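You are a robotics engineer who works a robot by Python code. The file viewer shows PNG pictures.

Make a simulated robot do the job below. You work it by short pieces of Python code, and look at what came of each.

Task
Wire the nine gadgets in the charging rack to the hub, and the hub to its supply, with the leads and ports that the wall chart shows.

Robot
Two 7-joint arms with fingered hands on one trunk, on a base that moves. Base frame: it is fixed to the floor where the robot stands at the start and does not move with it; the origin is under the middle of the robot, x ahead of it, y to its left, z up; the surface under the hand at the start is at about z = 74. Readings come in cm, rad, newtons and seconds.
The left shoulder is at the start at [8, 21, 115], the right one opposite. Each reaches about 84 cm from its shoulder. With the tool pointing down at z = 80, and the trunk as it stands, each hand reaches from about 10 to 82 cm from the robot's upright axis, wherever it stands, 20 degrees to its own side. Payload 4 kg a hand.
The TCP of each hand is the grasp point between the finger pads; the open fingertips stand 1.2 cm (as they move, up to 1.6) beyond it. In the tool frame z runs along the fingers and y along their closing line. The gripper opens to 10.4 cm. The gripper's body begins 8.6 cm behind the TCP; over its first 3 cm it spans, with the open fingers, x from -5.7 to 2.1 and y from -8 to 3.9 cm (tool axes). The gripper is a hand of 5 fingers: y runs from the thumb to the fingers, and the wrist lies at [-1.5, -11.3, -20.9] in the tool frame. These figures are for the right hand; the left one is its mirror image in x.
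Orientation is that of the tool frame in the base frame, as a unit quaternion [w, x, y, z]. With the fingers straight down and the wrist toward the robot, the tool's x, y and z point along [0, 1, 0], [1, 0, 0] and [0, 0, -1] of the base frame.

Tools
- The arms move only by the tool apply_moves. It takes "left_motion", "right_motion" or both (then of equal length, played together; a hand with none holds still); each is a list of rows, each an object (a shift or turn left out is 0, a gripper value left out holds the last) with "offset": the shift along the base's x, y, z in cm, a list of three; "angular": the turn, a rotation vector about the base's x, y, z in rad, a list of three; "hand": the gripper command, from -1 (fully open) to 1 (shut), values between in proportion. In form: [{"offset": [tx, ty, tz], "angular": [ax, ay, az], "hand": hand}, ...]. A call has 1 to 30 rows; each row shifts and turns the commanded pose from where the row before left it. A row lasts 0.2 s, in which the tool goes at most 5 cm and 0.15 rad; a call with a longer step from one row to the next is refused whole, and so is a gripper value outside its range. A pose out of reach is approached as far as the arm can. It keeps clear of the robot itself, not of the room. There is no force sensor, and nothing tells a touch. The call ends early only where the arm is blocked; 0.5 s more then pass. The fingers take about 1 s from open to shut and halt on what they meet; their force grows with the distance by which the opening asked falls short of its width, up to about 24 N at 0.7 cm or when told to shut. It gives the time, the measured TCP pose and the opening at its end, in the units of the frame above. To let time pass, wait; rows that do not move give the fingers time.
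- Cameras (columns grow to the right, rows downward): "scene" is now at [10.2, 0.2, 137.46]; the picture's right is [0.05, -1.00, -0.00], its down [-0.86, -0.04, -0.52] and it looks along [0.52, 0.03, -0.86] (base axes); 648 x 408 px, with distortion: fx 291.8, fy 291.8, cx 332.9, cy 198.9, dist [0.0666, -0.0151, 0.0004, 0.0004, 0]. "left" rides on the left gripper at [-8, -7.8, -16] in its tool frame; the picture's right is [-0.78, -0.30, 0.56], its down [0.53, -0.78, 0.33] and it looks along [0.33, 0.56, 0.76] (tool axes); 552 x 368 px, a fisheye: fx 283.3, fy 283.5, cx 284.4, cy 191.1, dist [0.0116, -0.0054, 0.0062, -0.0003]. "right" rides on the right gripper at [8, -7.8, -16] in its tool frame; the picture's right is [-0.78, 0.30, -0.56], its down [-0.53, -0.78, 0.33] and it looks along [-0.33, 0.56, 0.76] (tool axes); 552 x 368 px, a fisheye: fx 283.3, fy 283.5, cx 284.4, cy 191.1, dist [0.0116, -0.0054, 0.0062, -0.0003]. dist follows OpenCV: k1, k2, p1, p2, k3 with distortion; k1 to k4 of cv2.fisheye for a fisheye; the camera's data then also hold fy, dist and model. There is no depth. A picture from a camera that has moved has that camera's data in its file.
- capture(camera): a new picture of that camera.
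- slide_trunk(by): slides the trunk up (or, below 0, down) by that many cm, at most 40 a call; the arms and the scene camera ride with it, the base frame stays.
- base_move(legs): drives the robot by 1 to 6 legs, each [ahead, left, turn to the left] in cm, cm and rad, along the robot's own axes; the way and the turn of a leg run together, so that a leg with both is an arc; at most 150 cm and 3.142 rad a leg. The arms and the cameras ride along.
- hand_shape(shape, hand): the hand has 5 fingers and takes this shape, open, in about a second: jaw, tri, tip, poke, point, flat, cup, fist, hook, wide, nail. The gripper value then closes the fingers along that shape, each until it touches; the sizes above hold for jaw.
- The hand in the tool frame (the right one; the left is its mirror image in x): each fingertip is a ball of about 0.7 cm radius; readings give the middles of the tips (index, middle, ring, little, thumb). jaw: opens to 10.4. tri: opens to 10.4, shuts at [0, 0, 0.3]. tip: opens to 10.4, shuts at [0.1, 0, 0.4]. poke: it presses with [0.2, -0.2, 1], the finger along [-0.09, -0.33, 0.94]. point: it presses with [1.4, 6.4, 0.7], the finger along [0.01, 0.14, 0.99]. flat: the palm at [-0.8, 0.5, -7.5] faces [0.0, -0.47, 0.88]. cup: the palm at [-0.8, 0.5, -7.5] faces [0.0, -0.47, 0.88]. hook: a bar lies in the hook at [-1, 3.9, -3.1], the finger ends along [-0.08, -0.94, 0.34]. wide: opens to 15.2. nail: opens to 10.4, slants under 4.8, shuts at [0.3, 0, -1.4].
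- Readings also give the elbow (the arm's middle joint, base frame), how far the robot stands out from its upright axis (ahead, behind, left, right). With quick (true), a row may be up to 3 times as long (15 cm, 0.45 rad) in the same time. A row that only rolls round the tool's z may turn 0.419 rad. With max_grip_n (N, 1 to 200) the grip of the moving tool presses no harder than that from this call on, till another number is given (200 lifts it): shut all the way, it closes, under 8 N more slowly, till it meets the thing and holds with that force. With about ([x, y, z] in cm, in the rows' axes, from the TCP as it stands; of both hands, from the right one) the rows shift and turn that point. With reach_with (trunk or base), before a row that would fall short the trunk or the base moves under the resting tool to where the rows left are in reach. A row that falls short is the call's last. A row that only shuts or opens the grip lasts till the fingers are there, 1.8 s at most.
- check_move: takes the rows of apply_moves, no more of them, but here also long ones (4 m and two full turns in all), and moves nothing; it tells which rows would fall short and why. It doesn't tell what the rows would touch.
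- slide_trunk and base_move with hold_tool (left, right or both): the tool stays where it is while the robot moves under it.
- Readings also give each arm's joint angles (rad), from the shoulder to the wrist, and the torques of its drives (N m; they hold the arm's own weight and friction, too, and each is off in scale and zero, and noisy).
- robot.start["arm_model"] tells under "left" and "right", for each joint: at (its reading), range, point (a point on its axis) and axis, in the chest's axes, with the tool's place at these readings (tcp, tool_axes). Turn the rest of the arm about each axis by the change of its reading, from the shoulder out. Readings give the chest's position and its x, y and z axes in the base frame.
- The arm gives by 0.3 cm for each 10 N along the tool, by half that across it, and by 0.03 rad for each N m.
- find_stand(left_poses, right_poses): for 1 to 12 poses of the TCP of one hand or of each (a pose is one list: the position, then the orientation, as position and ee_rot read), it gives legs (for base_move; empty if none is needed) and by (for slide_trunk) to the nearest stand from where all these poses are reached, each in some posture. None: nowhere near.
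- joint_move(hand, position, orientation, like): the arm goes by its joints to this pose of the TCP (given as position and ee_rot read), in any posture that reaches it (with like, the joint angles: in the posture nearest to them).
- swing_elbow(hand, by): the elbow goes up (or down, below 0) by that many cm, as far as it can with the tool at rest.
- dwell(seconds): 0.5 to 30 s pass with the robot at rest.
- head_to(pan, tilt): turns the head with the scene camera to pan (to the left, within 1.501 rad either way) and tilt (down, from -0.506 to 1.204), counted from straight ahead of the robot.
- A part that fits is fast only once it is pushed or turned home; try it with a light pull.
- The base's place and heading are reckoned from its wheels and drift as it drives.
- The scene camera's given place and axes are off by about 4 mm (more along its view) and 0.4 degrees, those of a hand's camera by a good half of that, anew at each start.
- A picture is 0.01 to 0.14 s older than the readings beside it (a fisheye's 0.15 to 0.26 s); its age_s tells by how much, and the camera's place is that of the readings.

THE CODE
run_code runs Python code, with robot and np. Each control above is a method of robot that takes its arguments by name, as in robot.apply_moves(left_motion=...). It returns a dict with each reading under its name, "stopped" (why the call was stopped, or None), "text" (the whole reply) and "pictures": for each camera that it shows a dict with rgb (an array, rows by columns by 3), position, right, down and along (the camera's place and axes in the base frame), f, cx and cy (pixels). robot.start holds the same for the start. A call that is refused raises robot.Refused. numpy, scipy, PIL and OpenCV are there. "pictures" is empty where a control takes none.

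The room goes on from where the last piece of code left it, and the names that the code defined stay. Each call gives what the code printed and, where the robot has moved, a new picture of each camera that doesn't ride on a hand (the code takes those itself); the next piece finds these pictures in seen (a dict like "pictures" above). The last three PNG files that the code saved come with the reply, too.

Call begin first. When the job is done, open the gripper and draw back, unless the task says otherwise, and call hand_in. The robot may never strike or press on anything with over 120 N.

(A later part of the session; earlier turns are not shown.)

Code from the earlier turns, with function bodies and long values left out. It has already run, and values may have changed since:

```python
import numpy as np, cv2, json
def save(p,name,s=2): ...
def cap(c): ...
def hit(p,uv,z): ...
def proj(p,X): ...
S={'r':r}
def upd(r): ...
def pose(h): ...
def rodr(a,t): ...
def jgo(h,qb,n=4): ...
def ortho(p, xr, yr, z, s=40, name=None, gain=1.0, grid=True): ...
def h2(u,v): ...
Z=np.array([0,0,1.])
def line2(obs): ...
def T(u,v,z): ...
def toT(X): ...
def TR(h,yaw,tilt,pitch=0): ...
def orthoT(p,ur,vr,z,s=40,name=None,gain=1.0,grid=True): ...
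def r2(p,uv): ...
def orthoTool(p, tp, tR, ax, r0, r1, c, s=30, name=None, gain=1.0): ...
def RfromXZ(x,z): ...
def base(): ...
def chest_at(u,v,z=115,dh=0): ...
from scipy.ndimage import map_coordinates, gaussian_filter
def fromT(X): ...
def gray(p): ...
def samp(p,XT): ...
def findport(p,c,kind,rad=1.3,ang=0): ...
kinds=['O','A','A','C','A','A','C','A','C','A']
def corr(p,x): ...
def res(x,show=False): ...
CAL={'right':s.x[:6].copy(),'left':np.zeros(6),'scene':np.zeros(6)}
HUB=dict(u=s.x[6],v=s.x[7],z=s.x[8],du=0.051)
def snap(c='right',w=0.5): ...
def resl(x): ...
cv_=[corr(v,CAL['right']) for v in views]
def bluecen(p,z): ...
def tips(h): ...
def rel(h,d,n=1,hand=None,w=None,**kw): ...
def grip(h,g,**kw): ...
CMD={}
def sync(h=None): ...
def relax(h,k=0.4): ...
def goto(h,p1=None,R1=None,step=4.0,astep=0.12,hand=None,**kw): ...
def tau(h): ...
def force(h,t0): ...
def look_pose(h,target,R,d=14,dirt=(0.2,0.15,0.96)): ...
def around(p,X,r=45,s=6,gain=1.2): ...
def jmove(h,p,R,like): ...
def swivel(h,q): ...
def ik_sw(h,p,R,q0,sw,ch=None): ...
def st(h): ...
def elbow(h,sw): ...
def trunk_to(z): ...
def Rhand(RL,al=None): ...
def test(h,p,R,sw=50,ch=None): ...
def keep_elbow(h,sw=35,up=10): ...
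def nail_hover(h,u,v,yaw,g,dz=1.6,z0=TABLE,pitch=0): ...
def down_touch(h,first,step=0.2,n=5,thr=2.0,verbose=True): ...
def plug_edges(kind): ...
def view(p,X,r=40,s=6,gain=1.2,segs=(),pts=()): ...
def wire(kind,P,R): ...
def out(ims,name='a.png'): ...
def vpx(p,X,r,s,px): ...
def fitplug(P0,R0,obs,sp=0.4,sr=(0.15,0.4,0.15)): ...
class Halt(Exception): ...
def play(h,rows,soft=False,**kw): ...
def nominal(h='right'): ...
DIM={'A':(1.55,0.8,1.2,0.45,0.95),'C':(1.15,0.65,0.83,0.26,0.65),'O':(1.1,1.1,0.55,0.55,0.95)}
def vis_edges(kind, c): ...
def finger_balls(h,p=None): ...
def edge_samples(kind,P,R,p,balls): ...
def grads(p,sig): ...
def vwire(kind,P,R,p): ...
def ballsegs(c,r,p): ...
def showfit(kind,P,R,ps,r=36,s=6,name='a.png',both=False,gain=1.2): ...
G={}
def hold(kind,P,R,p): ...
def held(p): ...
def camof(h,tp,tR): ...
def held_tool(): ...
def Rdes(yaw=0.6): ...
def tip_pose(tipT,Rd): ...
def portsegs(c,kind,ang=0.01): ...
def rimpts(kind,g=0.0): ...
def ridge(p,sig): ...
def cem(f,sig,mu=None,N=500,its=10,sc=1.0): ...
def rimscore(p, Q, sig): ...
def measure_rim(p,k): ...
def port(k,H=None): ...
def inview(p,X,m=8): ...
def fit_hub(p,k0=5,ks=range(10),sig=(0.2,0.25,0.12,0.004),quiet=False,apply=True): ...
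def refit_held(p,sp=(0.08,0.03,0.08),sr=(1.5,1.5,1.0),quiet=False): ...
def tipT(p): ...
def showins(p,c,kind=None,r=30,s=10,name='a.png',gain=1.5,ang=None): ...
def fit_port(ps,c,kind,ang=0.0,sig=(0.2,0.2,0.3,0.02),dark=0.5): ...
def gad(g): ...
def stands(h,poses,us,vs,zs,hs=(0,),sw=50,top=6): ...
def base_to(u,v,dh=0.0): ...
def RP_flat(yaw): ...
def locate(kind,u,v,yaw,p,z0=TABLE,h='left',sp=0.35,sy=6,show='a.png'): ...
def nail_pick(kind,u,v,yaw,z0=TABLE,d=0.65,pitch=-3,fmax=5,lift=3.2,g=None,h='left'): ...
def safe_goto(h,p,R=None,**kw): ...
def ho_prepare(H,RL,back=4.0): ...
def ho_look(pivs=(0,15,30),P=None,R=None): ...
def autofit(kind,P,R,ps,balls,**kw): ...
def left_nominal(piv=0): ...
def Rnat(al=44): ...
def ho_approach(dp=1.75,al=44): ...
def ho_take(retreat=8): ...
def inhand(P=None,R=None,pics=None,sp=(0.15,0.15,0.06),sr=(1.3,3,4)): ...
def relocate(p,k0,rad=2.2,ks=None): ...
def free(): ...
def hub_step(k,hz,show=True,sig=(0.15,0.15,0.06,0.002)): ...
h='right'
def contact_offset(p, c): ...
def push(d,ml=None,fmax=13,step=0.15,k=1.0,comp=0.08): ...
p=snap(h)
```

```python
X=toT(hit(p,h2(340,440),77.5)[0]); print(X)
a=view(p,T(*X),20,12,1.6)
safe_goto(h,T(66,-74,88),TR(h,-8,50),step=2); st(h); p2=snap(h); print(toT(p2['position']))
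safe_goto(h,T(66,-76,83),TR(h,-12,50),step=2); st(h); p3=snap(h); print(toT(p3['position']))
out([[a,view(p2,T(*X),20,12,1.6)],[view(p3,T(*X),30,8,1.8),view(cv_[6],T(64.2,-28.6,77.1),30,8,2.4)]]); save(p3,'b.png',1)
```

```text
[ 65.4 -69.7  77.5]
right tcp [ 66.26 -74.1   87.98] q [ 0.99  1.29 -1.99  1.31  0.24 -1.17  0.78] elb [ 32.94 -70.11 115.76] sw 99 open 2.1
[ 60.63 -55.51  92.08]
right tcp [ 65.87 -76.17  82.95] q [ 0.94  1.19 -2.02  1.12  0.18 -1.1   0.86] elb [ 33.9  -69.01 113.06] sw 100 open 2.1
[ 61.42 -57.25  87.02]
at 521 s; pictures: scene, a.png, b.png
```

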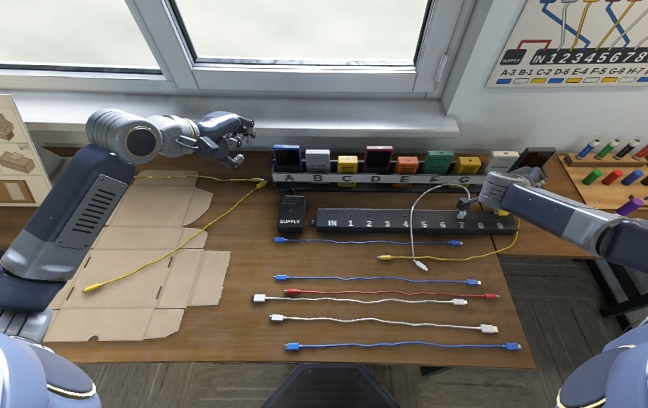

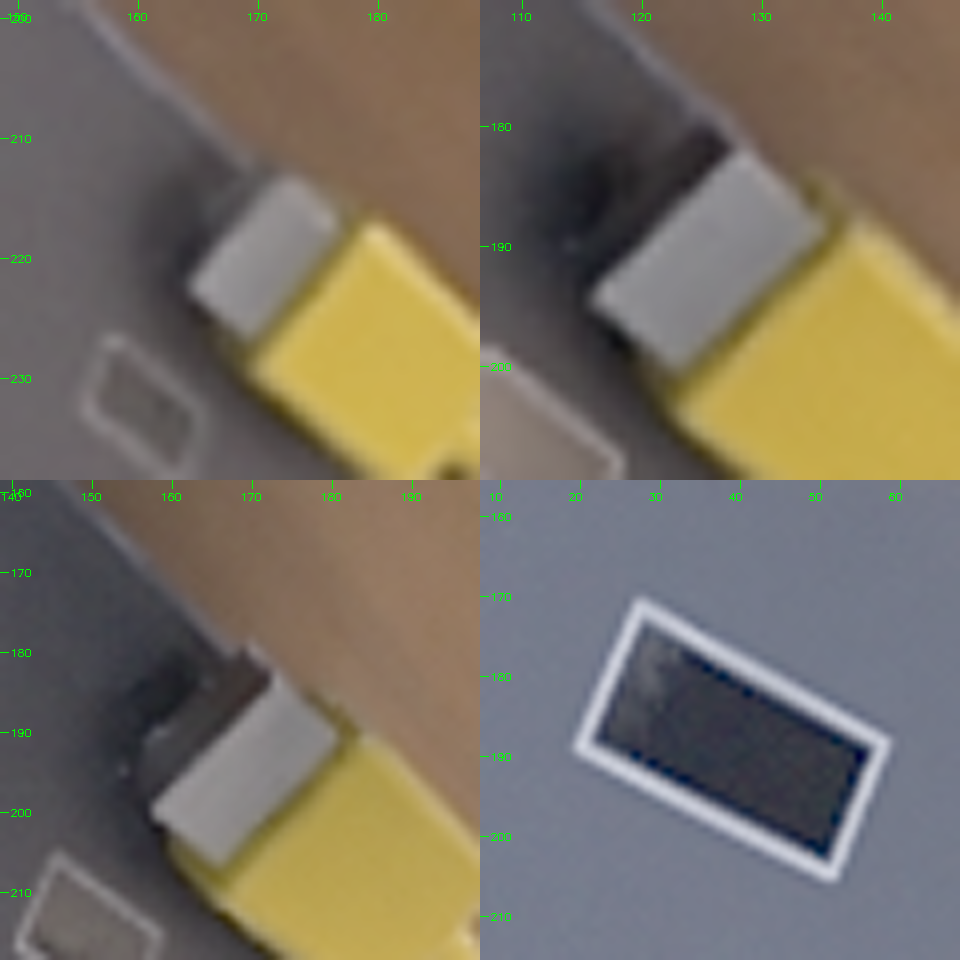

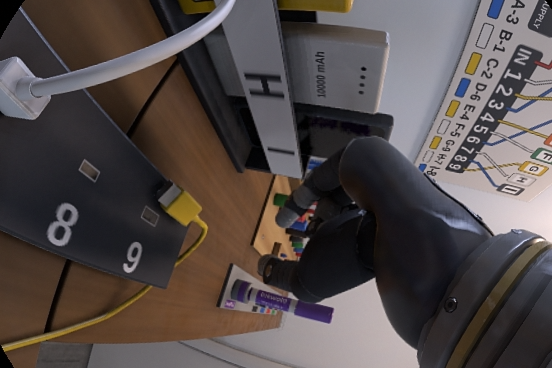

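```python
DIM={'A':(1.55,0.8,1.2,0.45,0.9),'C':(1.15,0.65,0.83,0.26,0.62),'O':(1.1,1.1,0.55,0.55,0.92)}
def RB(ahead,left,z):
    (bu,bv),bh=base(); c,s=np.cos(bh),np.sin(bh); return T(bu+c*ahead-s*left,bv+s*ahead+c*left,z)
def hdg(): return np.degrees(base()[1])
def park_right():
    safe_goto('right',RB(48,-30,106),TR('right',hdg()+10,-10,-15)); keep_elbow('right')
def park_left():
    safe_goto('left',RB(48,24,104),TR('left',hdg()-15,-10,-15)); keep_elbow('left')
rel('right',(0,0,14),4); park_right(); park_left()
ps=cap('scene'); print(toT(hit(ps,[(503,213),(385,258)],77.5)))
stands('left',[(T(65.5,-71,76.7),TR('left',0,0))],(4,),(-45,-55,-62),(118,123),(-15,-30),top=12)
```

```text
goto err right [-0.19  0.32  0.32]
[[ 65.36 -70.6   77.5 ]
 [ 51.8  -37.13  77.5 ]]
(0.92, 4, -62, 123, -15, array([ 0.16,  0.8 , -1.19,  0.95,  0.14, -1.08,  1.19]), 50)
(0.84, 4, -55, 123, -30, array([ 0.36,  0.77, -1.24,  1.03,  0.1 , -1.17,  1.31]), 50)
(0.84, 4, -62, 123, -30, array([ 0.68,  0.71, -1.39,  1.24,  0.1 , -1.16,  1.23]), 50)
(0.8, 4, -55, 118, -15, array([-0.08,  0.94, -1.07,  0.83,  0.19, -1.18,  1.21]), 50)
(0.8, 4, -62, 118, -15, array([ 0.2 ,  0.85, -1.19,  1.09,  0.19, -1.21,  1.15]), 50)
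(0.71, 4, -62, 118, -30, array([ 0.7 ,  0.78, -1.37,  1.37,  0.16, -1.29,  1.2 ]), 51)
(0.7, 4, -45, 118, -30, array([-0.01,  0.97, -1.04,  0.74,  0.17, -1.22,  1.32]), 50)
(0.7, 4, -55, 118, -30, array([ 0.4 ,  0.83, -1.23,  1.17,  0.16, -1.3 ,  1.26]), 50)
(0.64, 4, -55, 123, -15, array([-0.14,  0.9 , -1.05,  0.67,  0.15, -1.03,  1.25]), 50)
(0.53, 4, -45, 123, -30, array([-0.09,  0.94, -1.03,  0.56,  0.15, -1.07,  1.37]), 51)
(0.0, 4, -45, 118, -15, array([-0.59,  1.21, -1.07,  0.04,  0.42, -0.89,  1.2 ]), 61)
at 527 s; pictures: scene
```

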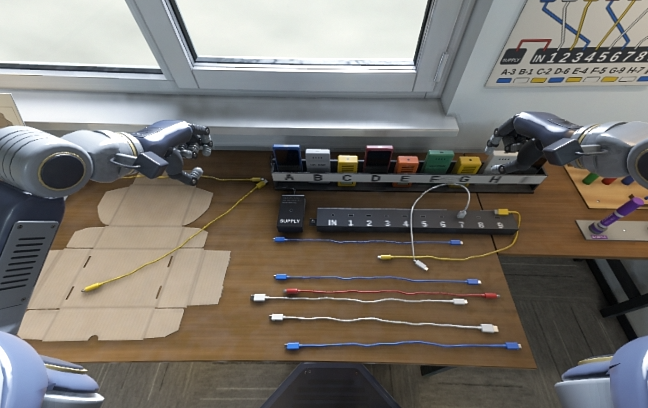

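```python
base_to(3,-26,0.0); base_to(3,-62,np.radians(-15))
safe_goto('left',T(62,-62,98),TR('left',0,0,-3)); st('left')
safe_goto('left',T(65,-68,87),TR('left',0,0,-3),step=2); st('left')
pb=snap('left'); save(pb,'a.png',1); orthoT(pb,(59,71),(-78,-62),77.9,45,'b.png',gain=1.3);
```

```text
base (array([  2.58, -25.74]), np.float64(0.003137672084470633))
base (array([  2.8 , -61.55]), np.float64(-0.28186232791552934))
left tcp [ 62.23 -62.    98.  ] q [ 0.59  1.04 -1.24  1.67  0.41 -1.59  1.06] elb [ 40.3  -33.86 107.39] sw 55 open 2.65
left tcp [ 65.02 -68.16  86.94] q [ 0.39  0.95 -1.33  1.3   0.27 -1.3   1.19] elb [ 40.3  -38.79 105.1 ] sw 57 open 2.65
at 537 s; pictures: scene, a.png, b.png
```

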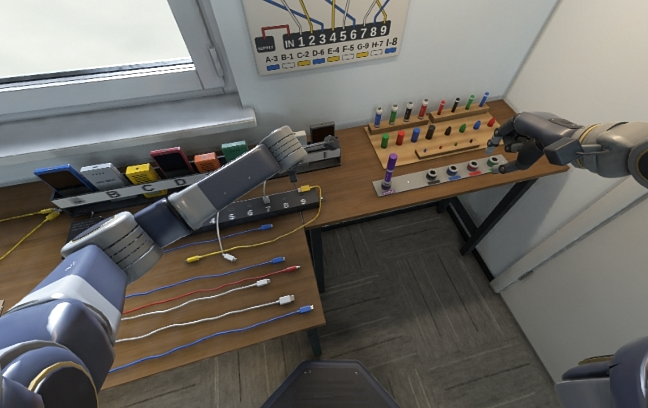

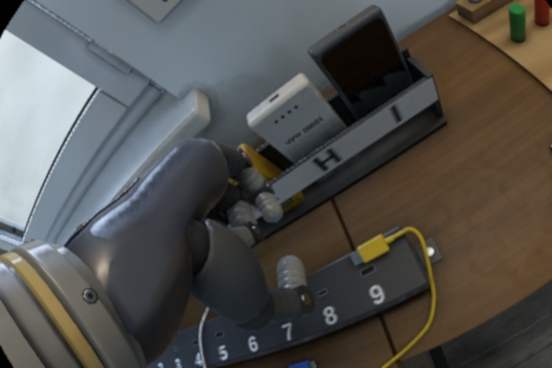

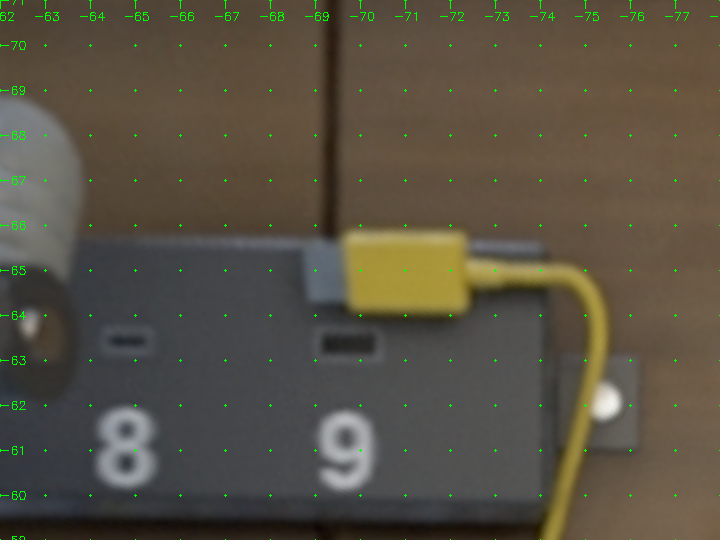

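```python
u_,v_,yw=locate('A',65.05,-69.65,-2,pb,z0=77.15,show='b.png')
nail_pick('A',u_,v_,yw,z0=77.2)
```

```text
plug at [ 65.06 -69.68  77.55] yaw -0.2 score 33.9
touch z 76.15 [78.   77.92]
grip 1.32
lifted, opening 1.22
at 545 s; pictures: scene, b.png, a.png
```

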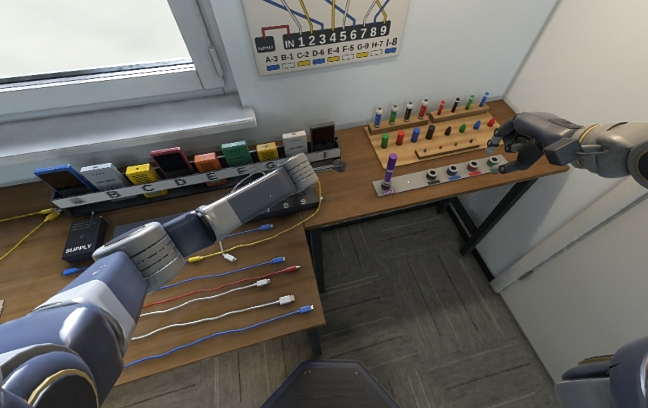

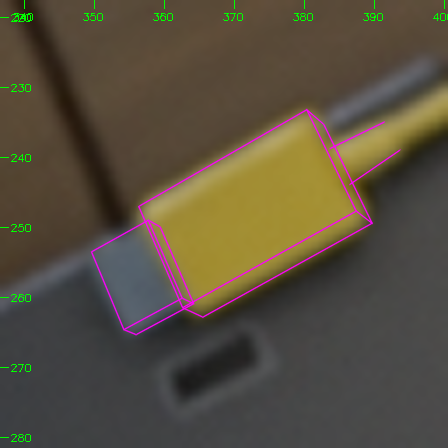

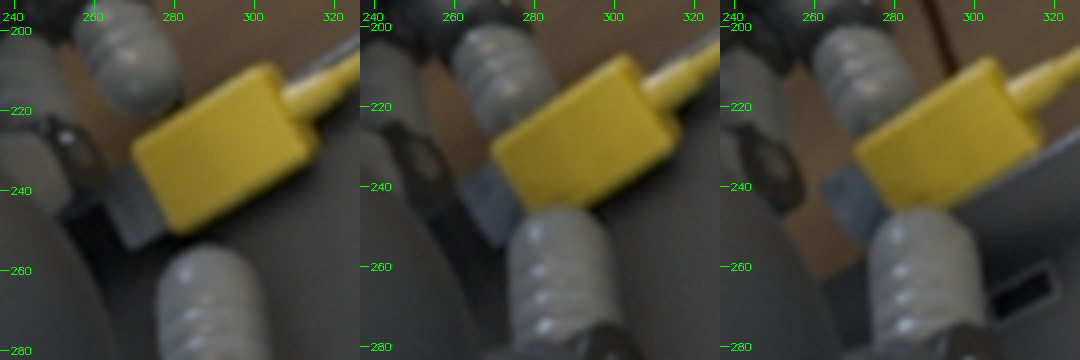

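```python
rel('left',(-3,0,5),4); grip('left',1.0,max_grip_n=8)
ho_prepare(T(54,-66,91),TR('left',-25,-10,-30))
```

```text
left tcp [ 53.91 -66.07  91.16] q [ 1.24  0.71 -2.01  1.95 -0.34 -0.78  1.29] elb [ 26.65 -25.92 101.01] sw 51 open 0.0
right tcp [ 53.84 -70.73  94.02] q [ 0.27  1.27 -1.44  1.05  1.67 -1.31  1.49] elb [  28.01 -100.47  114.11] sw 75 open 2.48
score 16.9 in left tool [ 0.26  0.12 -0.84] rot [ 5.67 34.88 -5.17] ax -0.31 open 0.0
at 557 s; pictures: scene, a.png
```

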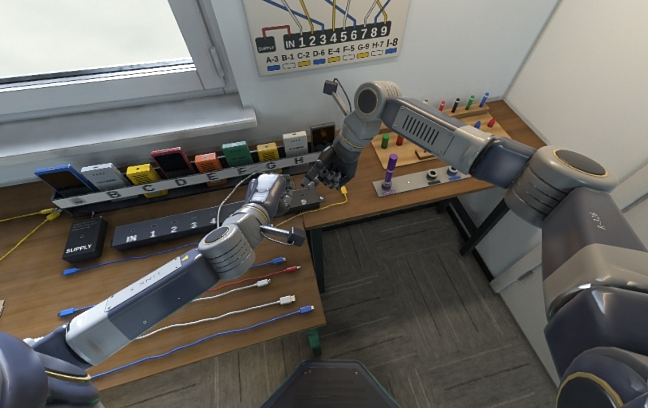

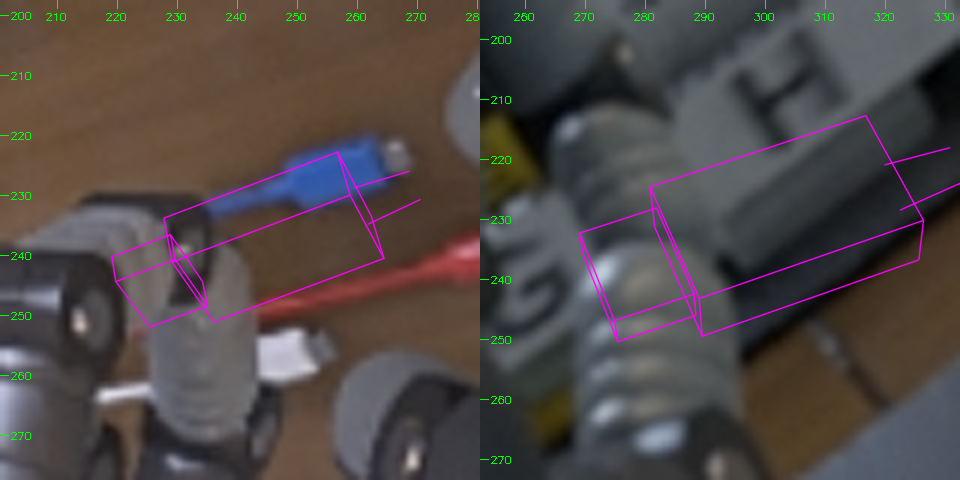

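```python
grip('left',0.5,max_grip_n=200)
safe_goto('right',CMD['right'][0]-10*CMD['right'][1][:,2]); park_right()
ps=snap('scene'); print(toT(hit(ps,[(344,187),(343,193),(385,193)],74.5)))
safe_goto('left',T(60,-72,92),TR('left',-45,0,-3)); st('left')
pb=snap('left'); save(pb,'a.png',1); orthoT(pb,(50,72),(-96,-68),74.9,25,'b.png',gain=1.3);
```

```text
[[ 65.79 -83.12  74.5 ]
 [ 63.65 -82.13  74.5 ]
 [ 60.1  -94.47  74.5 ]]
left tcp [ 59.92 -72.17  91.87] q [ 0.56  1.36 -1.74  1.48  0.96 -0.78  0.66] elb [ 44.22 -33.35 117.65] sw 89 open 2.64
at 567 s; pictures: scene, a.png, b.png
```

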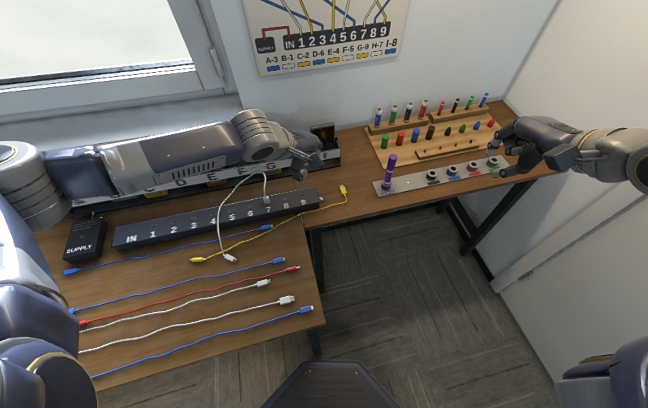

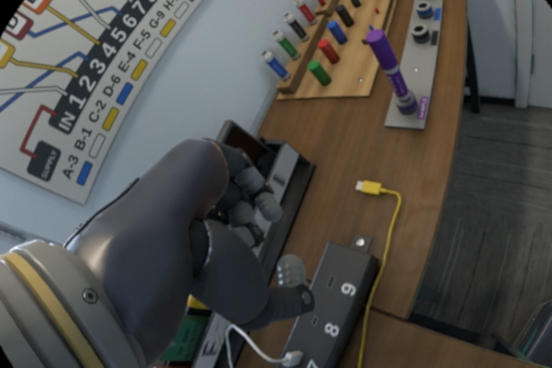

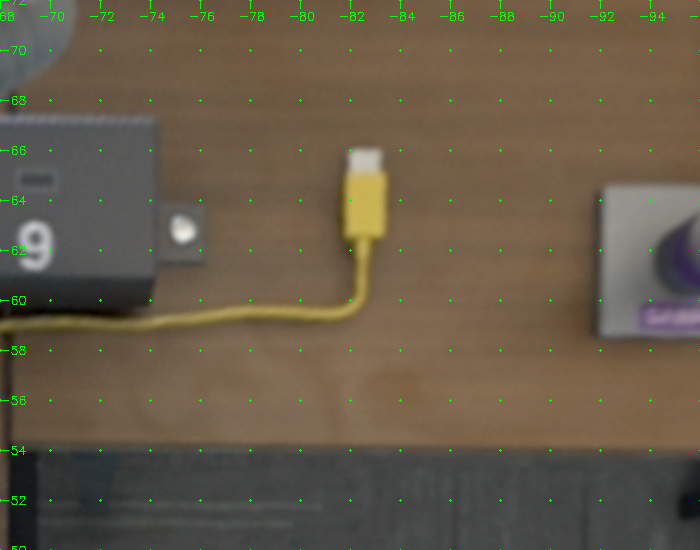

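```python
safe_goto('left',T(54,-58,100),TR('left',-45,0,-3))
base_to(2,-74,np.radians(-28))
safe_goto('left',T(67,-81,92),TR('left',-90,0,-3)); safe_goto('left',T(68,-81.5,82),TR('left',-90,0,-3),step=2); st('left')
pb=snap('left'); orthoT(pb,(58,72),(-90,-74),74.9,35,'b.png',gain=1.3);
```

```text
base (array([  2.4 , -73.53]), np.float64(-0.4898623279155293))
goto err left [-0.45  0.03 -0.22]
left tcp [ 68.12 -81.61  81.85] q [ 0.66  1.13 -1.47  0.67  1.92 -1.02 -1.34] elb [ 45.52 -52.44 109.75] sw 76 open 2.64
at 575 s; pictures: scene, b.png
```

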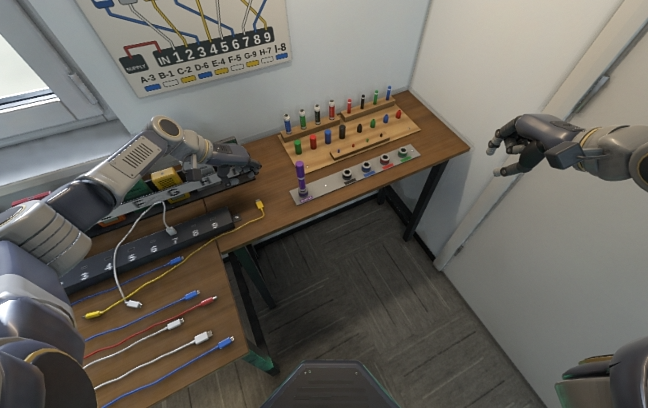

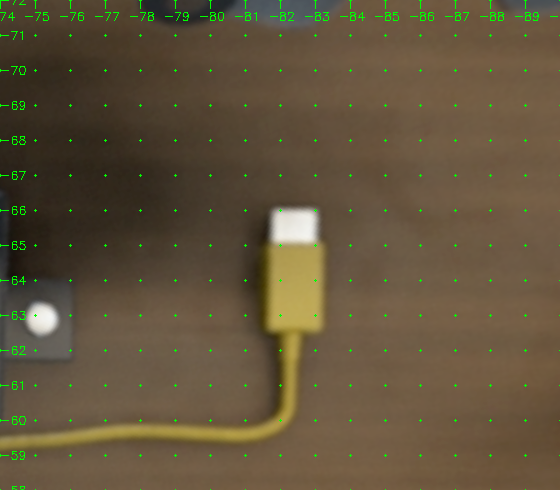

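```python
u_,v_,yw=locate('A',65.05,-82.45,-90,pb,show='b.png')
nail_pick('A',u_,v_,yw,d=0.6)
```

```text
plug at [ 65.15 -82.47  74.55] yaw -90.8 score 36.3
touch z 73.10 [74.75 74.75]
grip 1.2
lifted, opening 1.11
at 584 s; pictures: scene, b.png, a.png
```

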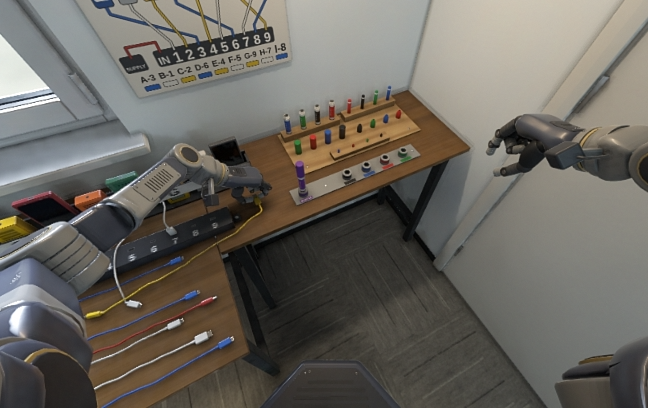

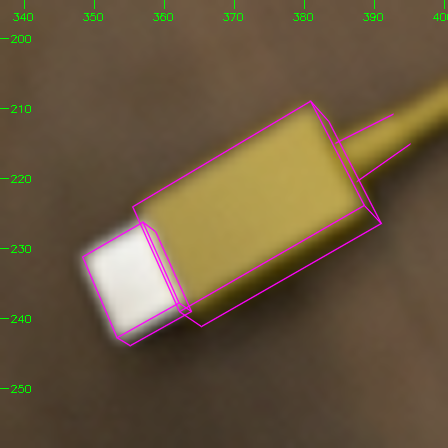

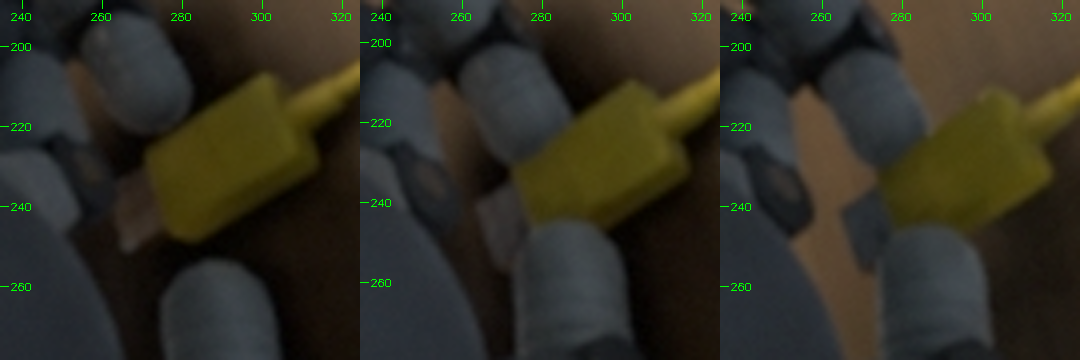

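```python
h='left'
rel(h,(0,0,-2.65),4); grip(h,0.48,max_grip_n=200); rel(h,(0,0,1.6),2); t0=None
rel(h,(0,0,-1.0),2); t0=tau(h)
for i in range(7):
    rel(h,(0,0,-0.15)); print('%.2f %.2f'%(CMD[h][0][2],pose(h)[0][2]),force(h,t0),tips(h)[:,2])
    if pose(h)[0][2]-CMD[h][0][2]>0.25 and force(h,t0)[2]>1.5: break
p=snap(h); out([view(p,p['tool'][0]-p['tool'][1][:,2],45,5,1.8)])
```

```text
74.10 74.08 [-0.34  0.59  1.3 ] [75.51 75.41]
73.95 73.92 [-0.26  0.85  1.89] [75.35 75.25]
73.80 73.86 [-0.44  0.4   0.53] [75.29 75.19]
73.65 73.78 [0.49 1.26 1.05] [75.21 75.11]
73.50 73.55 [-0.13  0.46  0.56] [74.98 74.88]
73.35 73.55 [0.03 0.69 1.12] [74.98 74.88]
73.20 73.50 [-0.35  0.26  2.53] [74.93 74.84]
at 593 s; pictures: scene, a.png
```

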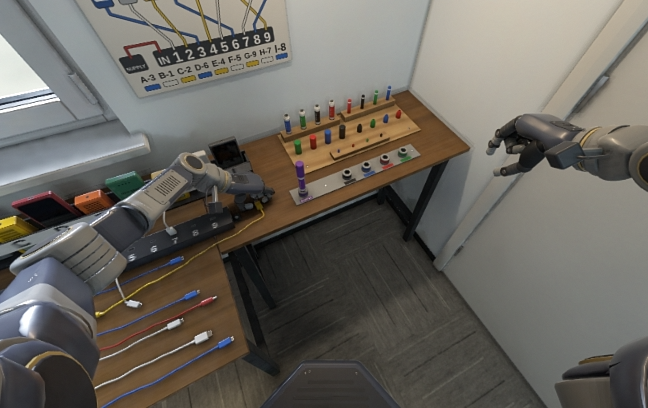

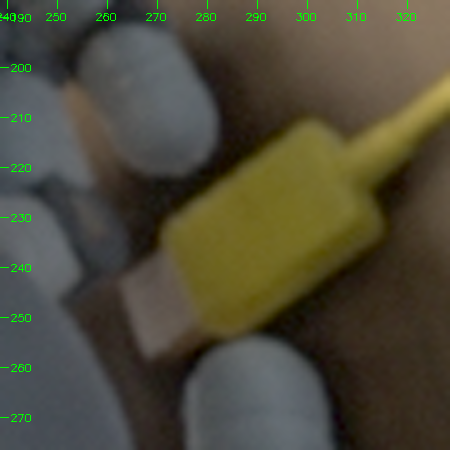

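```python
rel(h,(0,0.15,0.4)); print('grip',grip(h,1.0,max_grip_n=5)); p1=snap(h)
rel(h,(0,0,3.2),4); p2=snap(h); print('lifted, opening',S['r'][h+'_opening'],S['r']['left_fingertips'])
out([view(p,p['tool'][0]-p['tool'][1][:,2],45,5,1.8) for p in (p1,p2)])
```

```text
grip 1.15
lifted, opening 1.06 [[-0.42, 1.09, -1.46], [0.77, -0.27, -5.77], [2.49, -0.62, -6.37], [3.7, -0.58, -6.88], [-0.33, -1.47, -1.44]]
at 597 s; pictures: scene, a.png
```

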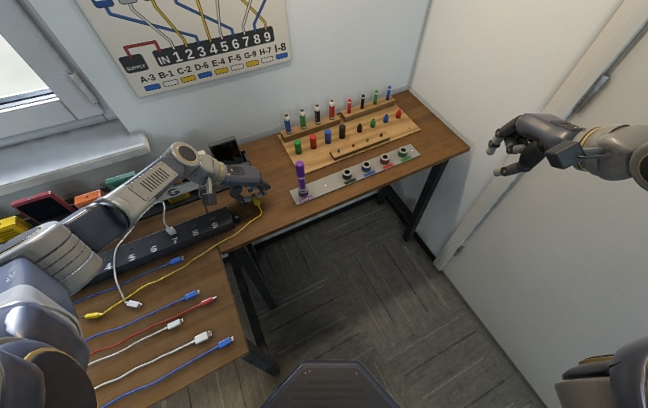

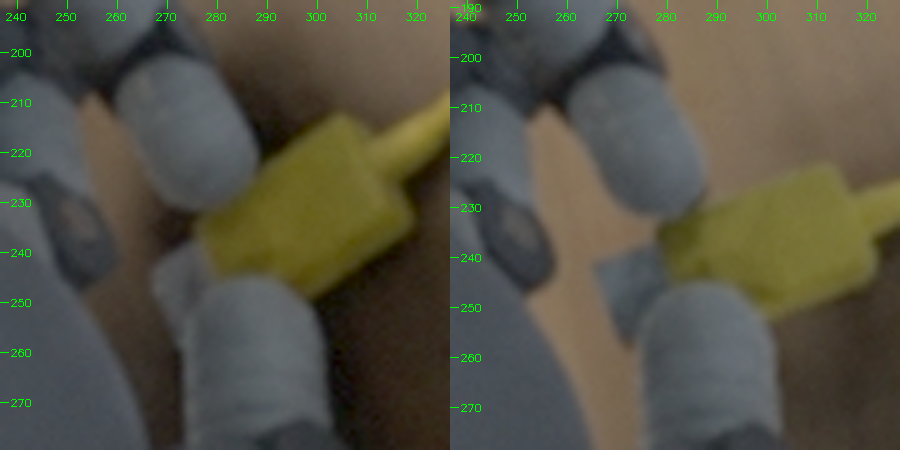

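```python
rel('left',(-1,2,4),4); print(S['r']['left_opening'])
RL=TR('left',-65,-12,-30)
safe_goto('left',T(61,-73,87),RL,step=1.5,astep=0.06); print(S['r']['left_opening'])
if S['r']['left_opening']>0.6:
    safe_goto('right',T(45,-92,104),Rhand(RL)); st('right')
    ho_prepare(T(61,-73,87),RL)
```

```text
0.93
0.95
right tcp [ 45.15 -91.88 104.21] q [ 0.46  1.32 -1.29  1.64  1.45 -1.43  2.4 ] elb [  14.29 -120.64  115.19] sw 69 open 2.48
left tcp [ 61.07 -72.96  87.03] q [ 1.5   0.8  -1.56  1.36  1.97 -0.82 -1.17] elb [ 28.97 -39.84 101.74] sw 58 open 0.95
right tcp [ 58.14 -76.49  90.18] q [-0.23  1.21 -1.37  0.87  1.32 -1.06  2.31] elb [  25.56 -105.3   111.86] sw 71 open 2.48
score 27.6 in left tool [ 0.58 -0.18 -0.58] rot [-3.46 38.8  -2.4 ] ax 0.03 open 0.99
at 611 s; pictures: scene, a.png
```

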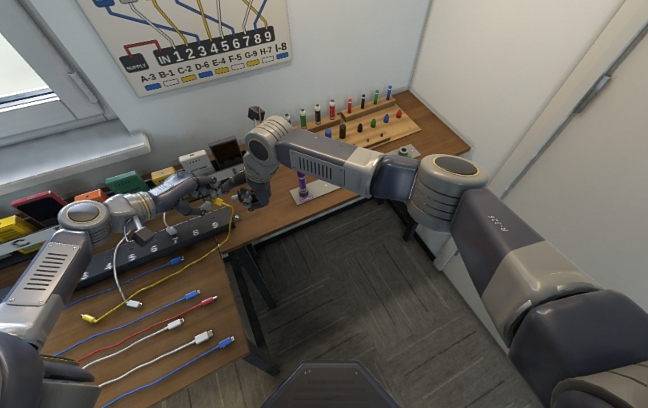

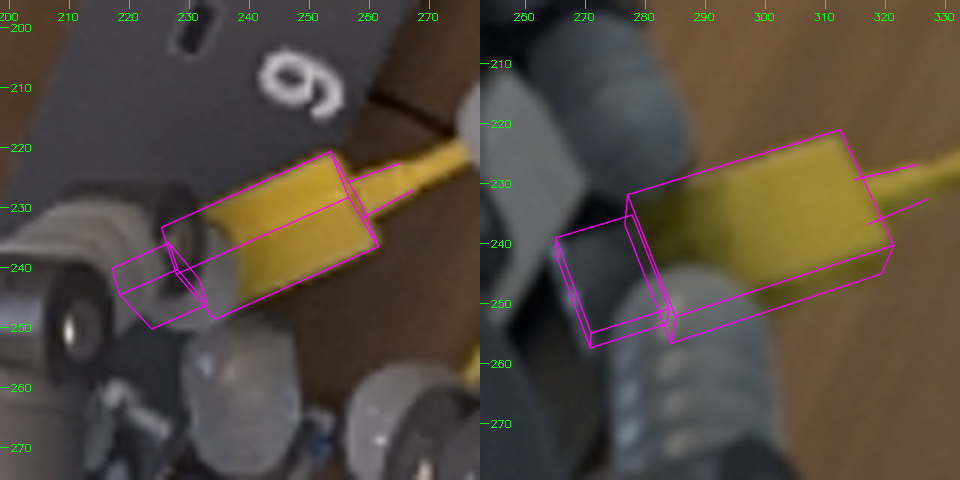

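```python
HP={'lit':(-5.5,3.5,-4.5),'litk':(-5.8,3,-9),'idxk':(1.5,4.3,-8),'thb':(2.4,-3,-7),'wrist':(-1.5,-11.3,-20.9),'cam':(8.7,-8.7,-17.3)}
def hp(h,p,R): print(h,{k:np.round(toT(p+R@(np.array(v)*[1 if h=='right' else -1,1,1]))).astype(int).tolist() for k,v in HP.items()})
P1,R1=S['ho']; RR=R1@Rnat(42).T; hp('right',P1-1.5*R1[:,0]-3*RR[:,2],RR); print(test('right',P1-1.5*R1[:,0],RR))
```

```text
right {'lit': [56, -81, 82], 'litk': [55, -85, 83], 'idxk': [62, -85, 85], 'thb': [59, -83, 92], 'wrist': [50, -95, 99], 'cam': [60, -92, 101]}
(True, array([-0.31,  0.95, -1.01,  0.57,  1.66, -0.73,  1.24]), 0.53, 50)
at 611 s; pictures: none, as the robot has not moved
```

```python
a,b=ho_approach(dp=1.6,al=42); X=pose('right')[0]; out([view(a,X,45,5,1.4),view(b,X,45,5,1.6)],'b.png'); print(S['r']['left_opening'])
```

```text
0.99
at 615 s; pictures: scene, b.png
```

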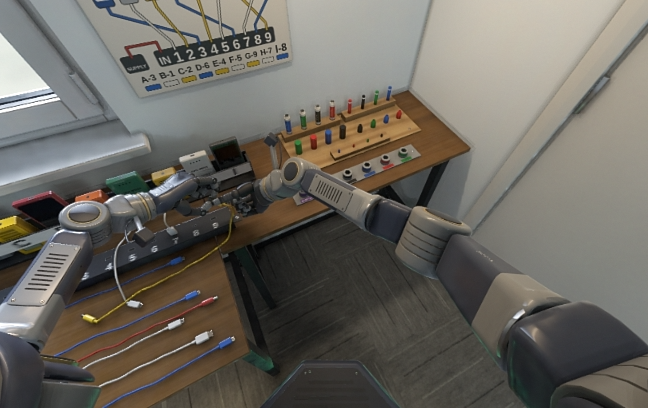

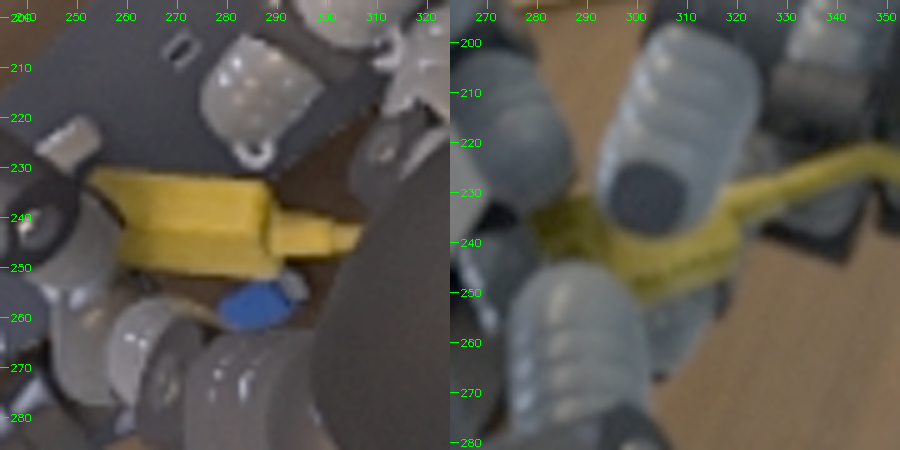

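```python
P1,R1=S['ho']; rel('right',toT(0.18*R1[:,1]+0.15*R1[:,0])); S['dp']=1.55
ho_take(); st('left'); st('right')
```

```text
right grip 0.12 [0.08, 0.58, 0.42] [-0.03, -1.04, 0.25]
open 0.1 score 38.1 ax -0.08 pinch [-0.1   0.02  0.46] rot vs natural [0.15 1.08 0.46]
left tcp [ 68.15 -69.63  85.3 ] q [ 1.24  0.86 -1.32  0.94  2.11 -0.98 -1.37] elb [ 34.22 -42.51 103.18] sw 58 open 2.45
right tcp [ 60.44 -73.78  86.98] q [-0.29  0.96 -1.07  0.57  1.72 -0.71  1.24] elb [  22.55 -102.53  104.95] sw 53 open 0.1
at 621 s; pictures: scene, a.png
```

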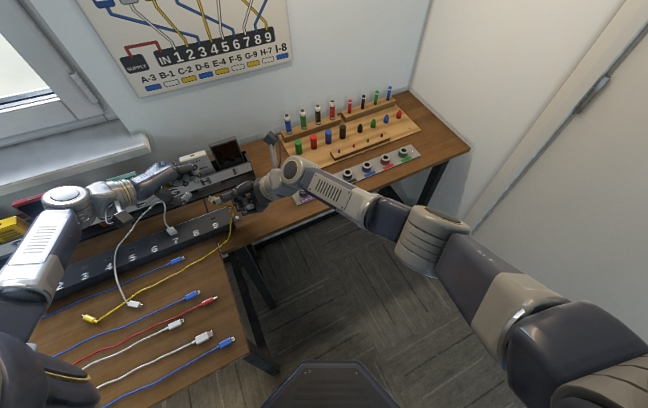

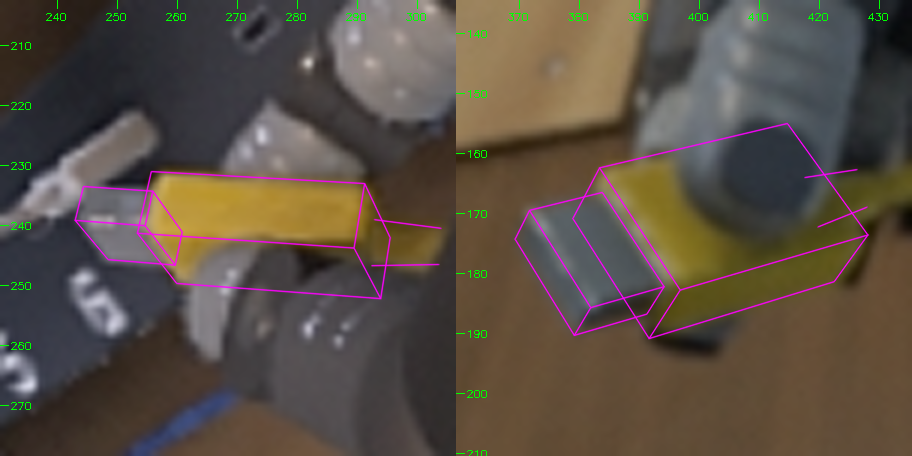

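```python
rel('left',(-3,3,14),4); park_left(); st('left')
safe_goto('right',T(57,-68,95),TR('right',10,-10,0),step=2,astep=0.07); st('right')
def base_hold(u,v,dh=0.0,hold='right'):
    assert np.hypot(u+14.5,v-38)>33.5
    (bu,bv),bh=base(); t=dh-bh; d=np.array([u-bu,v-bv]); c,s=np.cos(dh),np.sin(dh); legs=[]
    if abs(t)>0.02: legs.append([0.,0.,float(t)])
    else: c,s=np.cos(bh),np.sin(bh)
    legs.append([float(c*d[0]+s*d[1]),float(-s*d[0]+c*d[1]),0.])
    r=upd(robot.base_move(legs=legs,hold_tool=hold)); sync(); print('base',base())
    if r['stopped']: raise Halt()
base_hold(2,-34,0.0); st('right')
base_hold(10,-26,0.0); st('right')
```

```text
left tcp [ 56.14 -74.95 103.85] q [ 1.46  1.56 -1.66  2.04  1.25 -0.61  0.56] elb [ 34.63 -33.05 123.03] sw 92 open 2.45
right hand would fall short: row 1 (row 1: the arm would meet the other arm; short by 1.3 cm and 0.209 rad; the last pose is in reach with the trunk moved by -5.0 cm; with reach_with the robot looks for a place from which the rows are in reach)
right fingertips at the last pose, as now bent (base fr
Traceback (most recent call last):
  File "code124", line 3, in <module>
    safe_goto('right',T(57,-68,95),TR('right',10,-10,0),step=2,astep=0.07); st('right')
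    ~~~~~~~~~^^^^^^^^^^^^^^^^^^^^^^^^^^^^^^^^^^^^^^^^^^^^^^^^^^^^^^^^^^^^^
  File "code95", line 6, in safe_goto
    if not t.startswith('every'): print(t[:300]); raise Halt()
                                                  ^^^^^^^^^^^^
Halt
at 624 s; pictures: scene
```

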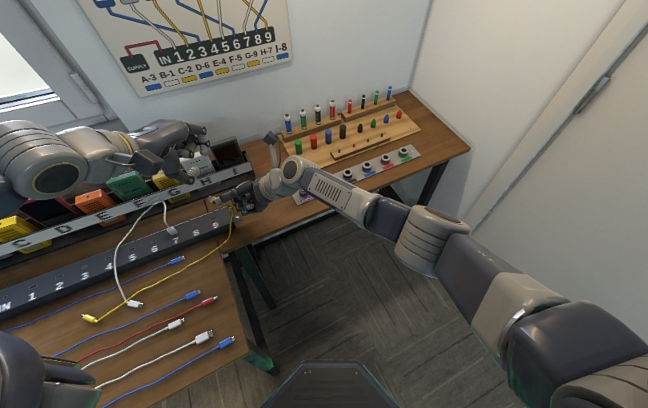

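```python
def park_left():
    safe_goto('left',RB(46,40,105),TR('left',hdg()-5,-15,-15)); keep_elbow('left')
park_left(); st('left')
def base_hold(u,v,dh=0.0,hold='right'):
    assert np.hypot(u+14.5,v-38)>33.5
    (bu,bv),bh=base(); t=dh-bh; d=np.array([u-bu,v-bv]); c,s=np.cos(dh),np.sin(dh); legs=[]
    if abs(t)>0.02: legs.append([0.,0.,float(t)])
    else: c,s=np.cos(bh),np.sin(bh)
    legs.append([float(c*d[0]+s*d[1]),float(-s*d[0]+c*d[1]),0.])
    r=upd(robot.base_move(legs=legs,hold_tool=hold)); sync(); print('base',base())
    if r['stopped']: raise Halt()
safe_goto('right',T(57,-70,95),TR('right',0,-30,0),step=2,astep=0.07); st('right')
base_hold(2,-34,0.0); st('right')
base_hold(10,-26,0.0); st('right')
```

```text
left tcp [ 61.93 -59.75 105.15] q [ 1.78  1.48 -1.55  1.78  1.83 -0.72 -0.1 ] elb [ 25.76 -29.85 120.18] sw 85 open 2.45
right tcp [ 56.94 -69.94  95.08] q [-0.24  1.27 -1.5   1.09  1.01 -0.72  1.14] elb [  26.6  -105.23  114.03] sw 78 open 0.1
base (array([  1.22, -34.83]), np.float64(0.017137672084470645))
right tcp [ 56.88 -69.72  94.91] q [ 1.3   1.26 -1.54  1.27  1.83 -0.88 -0.07] elb [ 15.56 -83.44 113.72] sw 78 open 0.1
base (array([  9.46, -25.97]), np.float64(0.02213767208447065))
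right tcp [ 56.71 -69.81  95.07] q [ 1.58  1.22 -1.5   1.28  1.91 -1.08 -0.32] elb [ 16.2  -74.82 112.96] sw 74 open 0.14
at 646 s; pictures: scene
```

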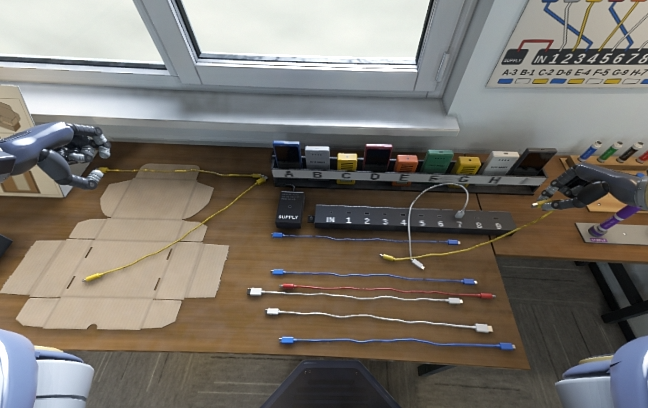

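```python
p,R=tip_pose(port(9)+[-4,1,13],Rdes(0)); safe_goto('right',p,R,step=2,astep=0.07)
p,R=tip_pose(port(9)+[-1,0,8],Rdes(0)); safe_goto('right',p,R,step=2,astep=0.07); st('right')
pr_=snap('right'); relocate(pr_,9); refit_held(pr_,sp=(0.12,0.05,0.1),sr=(1,2,1.5))
def csnap(w=0.5):
    p=snap('right',w); p.update(camof('right',*CMD['right'])); return p
def fit_hub_multi(ps,k0,sig=(0.12,0.12,0.1,0.003)):
    c0=port(k0); sig=np.array(sig); items=[(p,k) for p in ps for k in free() if inview(p,T(*port(k)))[0]]
    def sc(x,sg):
        a=HUB['ang']+x[:,3]; ca,sa=np.cos(a)[:,None],np.sin(a)[:,None]; o=[]
        for p,k in items:
            b=rimpts(kinds[k])+[0,-5.0*(k-k0),0]; Q=np.stack([ca*b[:,0]-sa*b[:,1],sa*b[:,0]+ca*b[:,1],0*ca*b[:,2]],-1)+c0+x[:,None,:3]
            o.append(rimscore(p,Q,sg))
        return np.array(o).T
    f=lambda sg:(lambda x:np.arcsinh(sc(x,sg)/3).sum(1)-0.03*((x/sig)**2).sum(1))
    mu,s=cem(f(1.4),sig,N=800,its=4); mu,s=cem(f(1.0),sig,mu,sc=0.3,its=8)
    HUB['ang']+=mu[3]; HUB['c']=c0+mu[:3]+rodr(Z,HUB['ang'])@np.array([0,-5.0*(5-k0),0])
    print('hub shift',mu[:3],'ang %.2f'%np.degrees(HUB['ang']),[(k,int(v)) for (p,k),v in zip(items,sc(mu[None],1.0)[0]) if k==k0])
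p,R=tip_pose(port(9)+[0,0,7],Rdes(np.degrees(HUB['ang']))); safe_goto('right',p,R,step=1.5)
FP=[csnap()]
for d in [(0,-4,-1),(0,4,-3),(0,0,-1.8)]:
    rel('right',d,4); FP.append(csnap())
fit_hub_multi(FP,9)
for p in FP:
    H=fit_hub(p,9,free(),sig=(0.08,0.08,0.05,0.001),apply=False)
for p in FP[-2:]:
    refit_held(p); print('port-tip',port(9)-tipT(p),toT(held(p)[1].T).ravel())
showins(FP[-1],port(9),s=8)
```

```text
right tcp [ 62.89 -68.69  88.02] q [ 1.13  1.2  -1.98  1.6   0.06 -1.23  0.93] elb [ 28.71 -73.22 112.96] sw 90 open 0.14
coarse [-0.52 -0.31  0.  ] 5.4
hub shift [ 0.1  -0.07 -0.13] ang -0.49 {6: 20.0, 8: 12.0, 9: 8.0}
autofit shift [-0.05 -0.02 -0.09] rot [-0.1  -0.62 -0.19] ax 0.00 score 14.1
hub shift [0.06 0.14 0.21] ang -0.67 [(9, 0), (9, 8), (9, 6), (9, 4)]
hub shift [-0.2  -0.16 -0.09] ang -0.63 {6: 21.0, 8: 13.0, 9: 8.0}
hub shift [-0.02  0.02 -0.03] ang -0.66 {8: 16.0, 9: 11.0}
hub shift [ 0.02 -0.04 -0.03] ang -0.64 {6: 22.0, 8: 13.0, 9: 7.0}
hub shift [ 0.03  0.01 -0.01] ang -0.65 {6: 22.0, 8: 9.0, 9: 5.0}
autofit shift [0.03 0.   0.01] rot [ 0.25 -0.79  0.34] ax -0.00 score 13.2
port-tip [-0.03  0.13 -2.72] [ 0.02  0.01 -1.    0.01  1.    0.01  1.   -0.01  0.02]
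autofit shift [ 0.01  0.   -0.01] rot [ 0.2  -0.06  0.22] ax 0.00 score 14.5
port-tip [-0.02  0.12 -0.91] [ 0.02  0.01 -1.    0.02  1.    0.01  1.   -0.02  0.02]
at 660 s; pictures: scene, a.png
```

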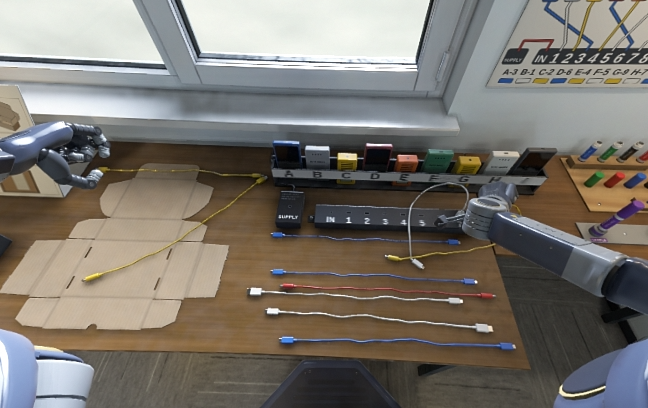

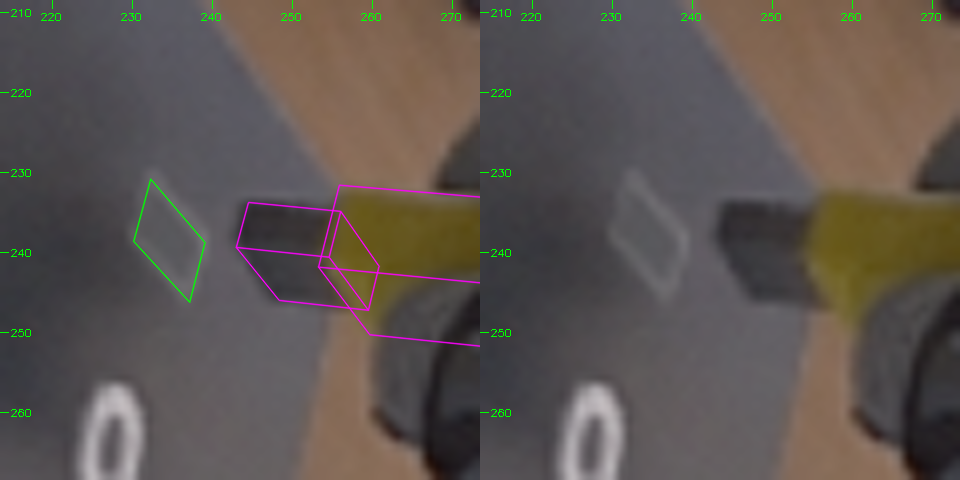

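```python
def plug_shift(p,ref):
    # image shift of the held plug between two pictures (px), by ECC on the plug's body
    P,R=held(ref); u,v=proj(ref,P-0.6*R[:,0])[0]; x0,y0=int(u-9),int(v-8)
    f=lambda q:gaussian_filter((q['rgb'][...,0].astype(np.float32)-q['rgb'][...,2]),0.7) if S.get('col',1) else gaussian_filter(gray(q),0.7)
    a=f(ref)[y0:y0+17,x0:x0+16]; b=f(p)[y0-6:y0+23,x0-6:x0+22]
    a=cv2.resize(a,None,fx=8,fy=8,interpolation=cv2.INTER_CUBIC); b=cv2.resize(b,None,fx=8,fy=8,interpolation=cv2.INTER_CUBIC)
    m=cv2.matchTemplate(b,a,cv2.TM_CCOEFF_NORMED); k=np.unravel_index(m.argmax(),m.shape); return np.array([k[1]/8-6,k[0]/8-6])
def probe(c,start=0.3,step=0.08,fstop=3.0,n=14):
    # c: target for the tip in table coords; steps down, logging height over the target, force and the plug's shift in the picture
    h='right'; cm=camof(h,*CMD[h]); d=c-tipT(cm); rel(h,d+[0,0,start+0.2],max(1,int(np.linalg.norm(d+[0,0,start+0.2])/0.7))); rel(h,(0,0,-0.2))
    ref=csnap(); t0=tau(h); S['t0']=t0; S['ref']=ref; log=[]
    for i in range(n):
        rel(h,(0,0,-step)); p=csnap(); f=force(h,t0); hz=tipT(p)[2]-c[2]; sh=plug_shift(p,ref); log.append((hz,f[2],*sh))
        if (f[2]>fstop and i>1) or np.hypot(*sh)>1.6: break
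    print(np.array(log).T); S['last']=p; return np.array(log)
L=probe(port(9)+[0,2.2,0]); rel('right',(0,0,1.0),2)
```

```text
[[ 0.22  0.14  0.06 -0.02 -0.1  -0.18 -0.26 -0.34 -0.42 -0.5 ]
 [ 0.46  0.47  0.02  0.53  0.14  0.34  0.21  0.63  2.99  5.8 ]
 [ 0.   -0.12 -0.12 -0.12 -0.12 -0.12 -0.12  0.12  0.12  0.38]
 [ 0.    0.25  0.25  0.    0.12  0.12  0.12  0.25 -0.25 -0.12]]
at 672 s; pictures: scene
```

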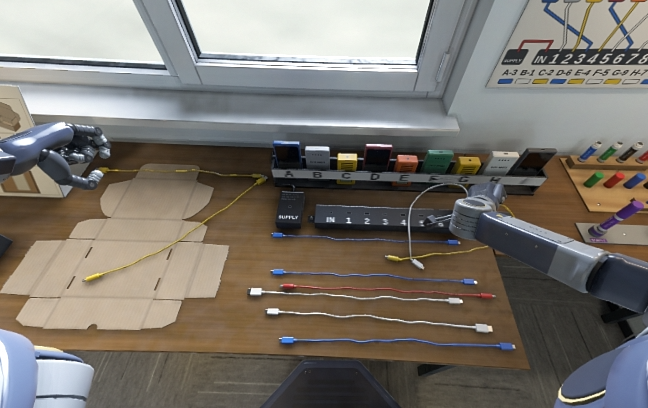

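```python
for p in (S['ref'],S['last']):
    H=fit_hub(p,9,free(),sig=(0.1,0.1,0.1,0.001),apply=False); print('tip rel port',tipT(p)-port(9,H),'raw cam-cmd',toT(corr(p['raw'],CAL['right'])['position']-p['position']))
p=S['last']; showins(p,port(9)+[0,2.2,0],r=24,s=11,gain=1.8)
```

```text
hub shift [ 0.01 -0.05 -0.04] ang -0.64 {6: 19.0, 8: 7.0, 9: 5.0}
tip rel port [-0.01  2.25  0.34] raw cam-cmd [-0.02  0.03 -0.18]
hub shift [-0.06 -0.1  -0.31] ang -0.68 {6: 17.0, 8: 6.0, 9: 6.0}
tip rel port [ 0.06  2.3  -0.19] raw cam-cmd [ 0.12 -0.05  0.04]
at 672 s; pictures: a.png
```

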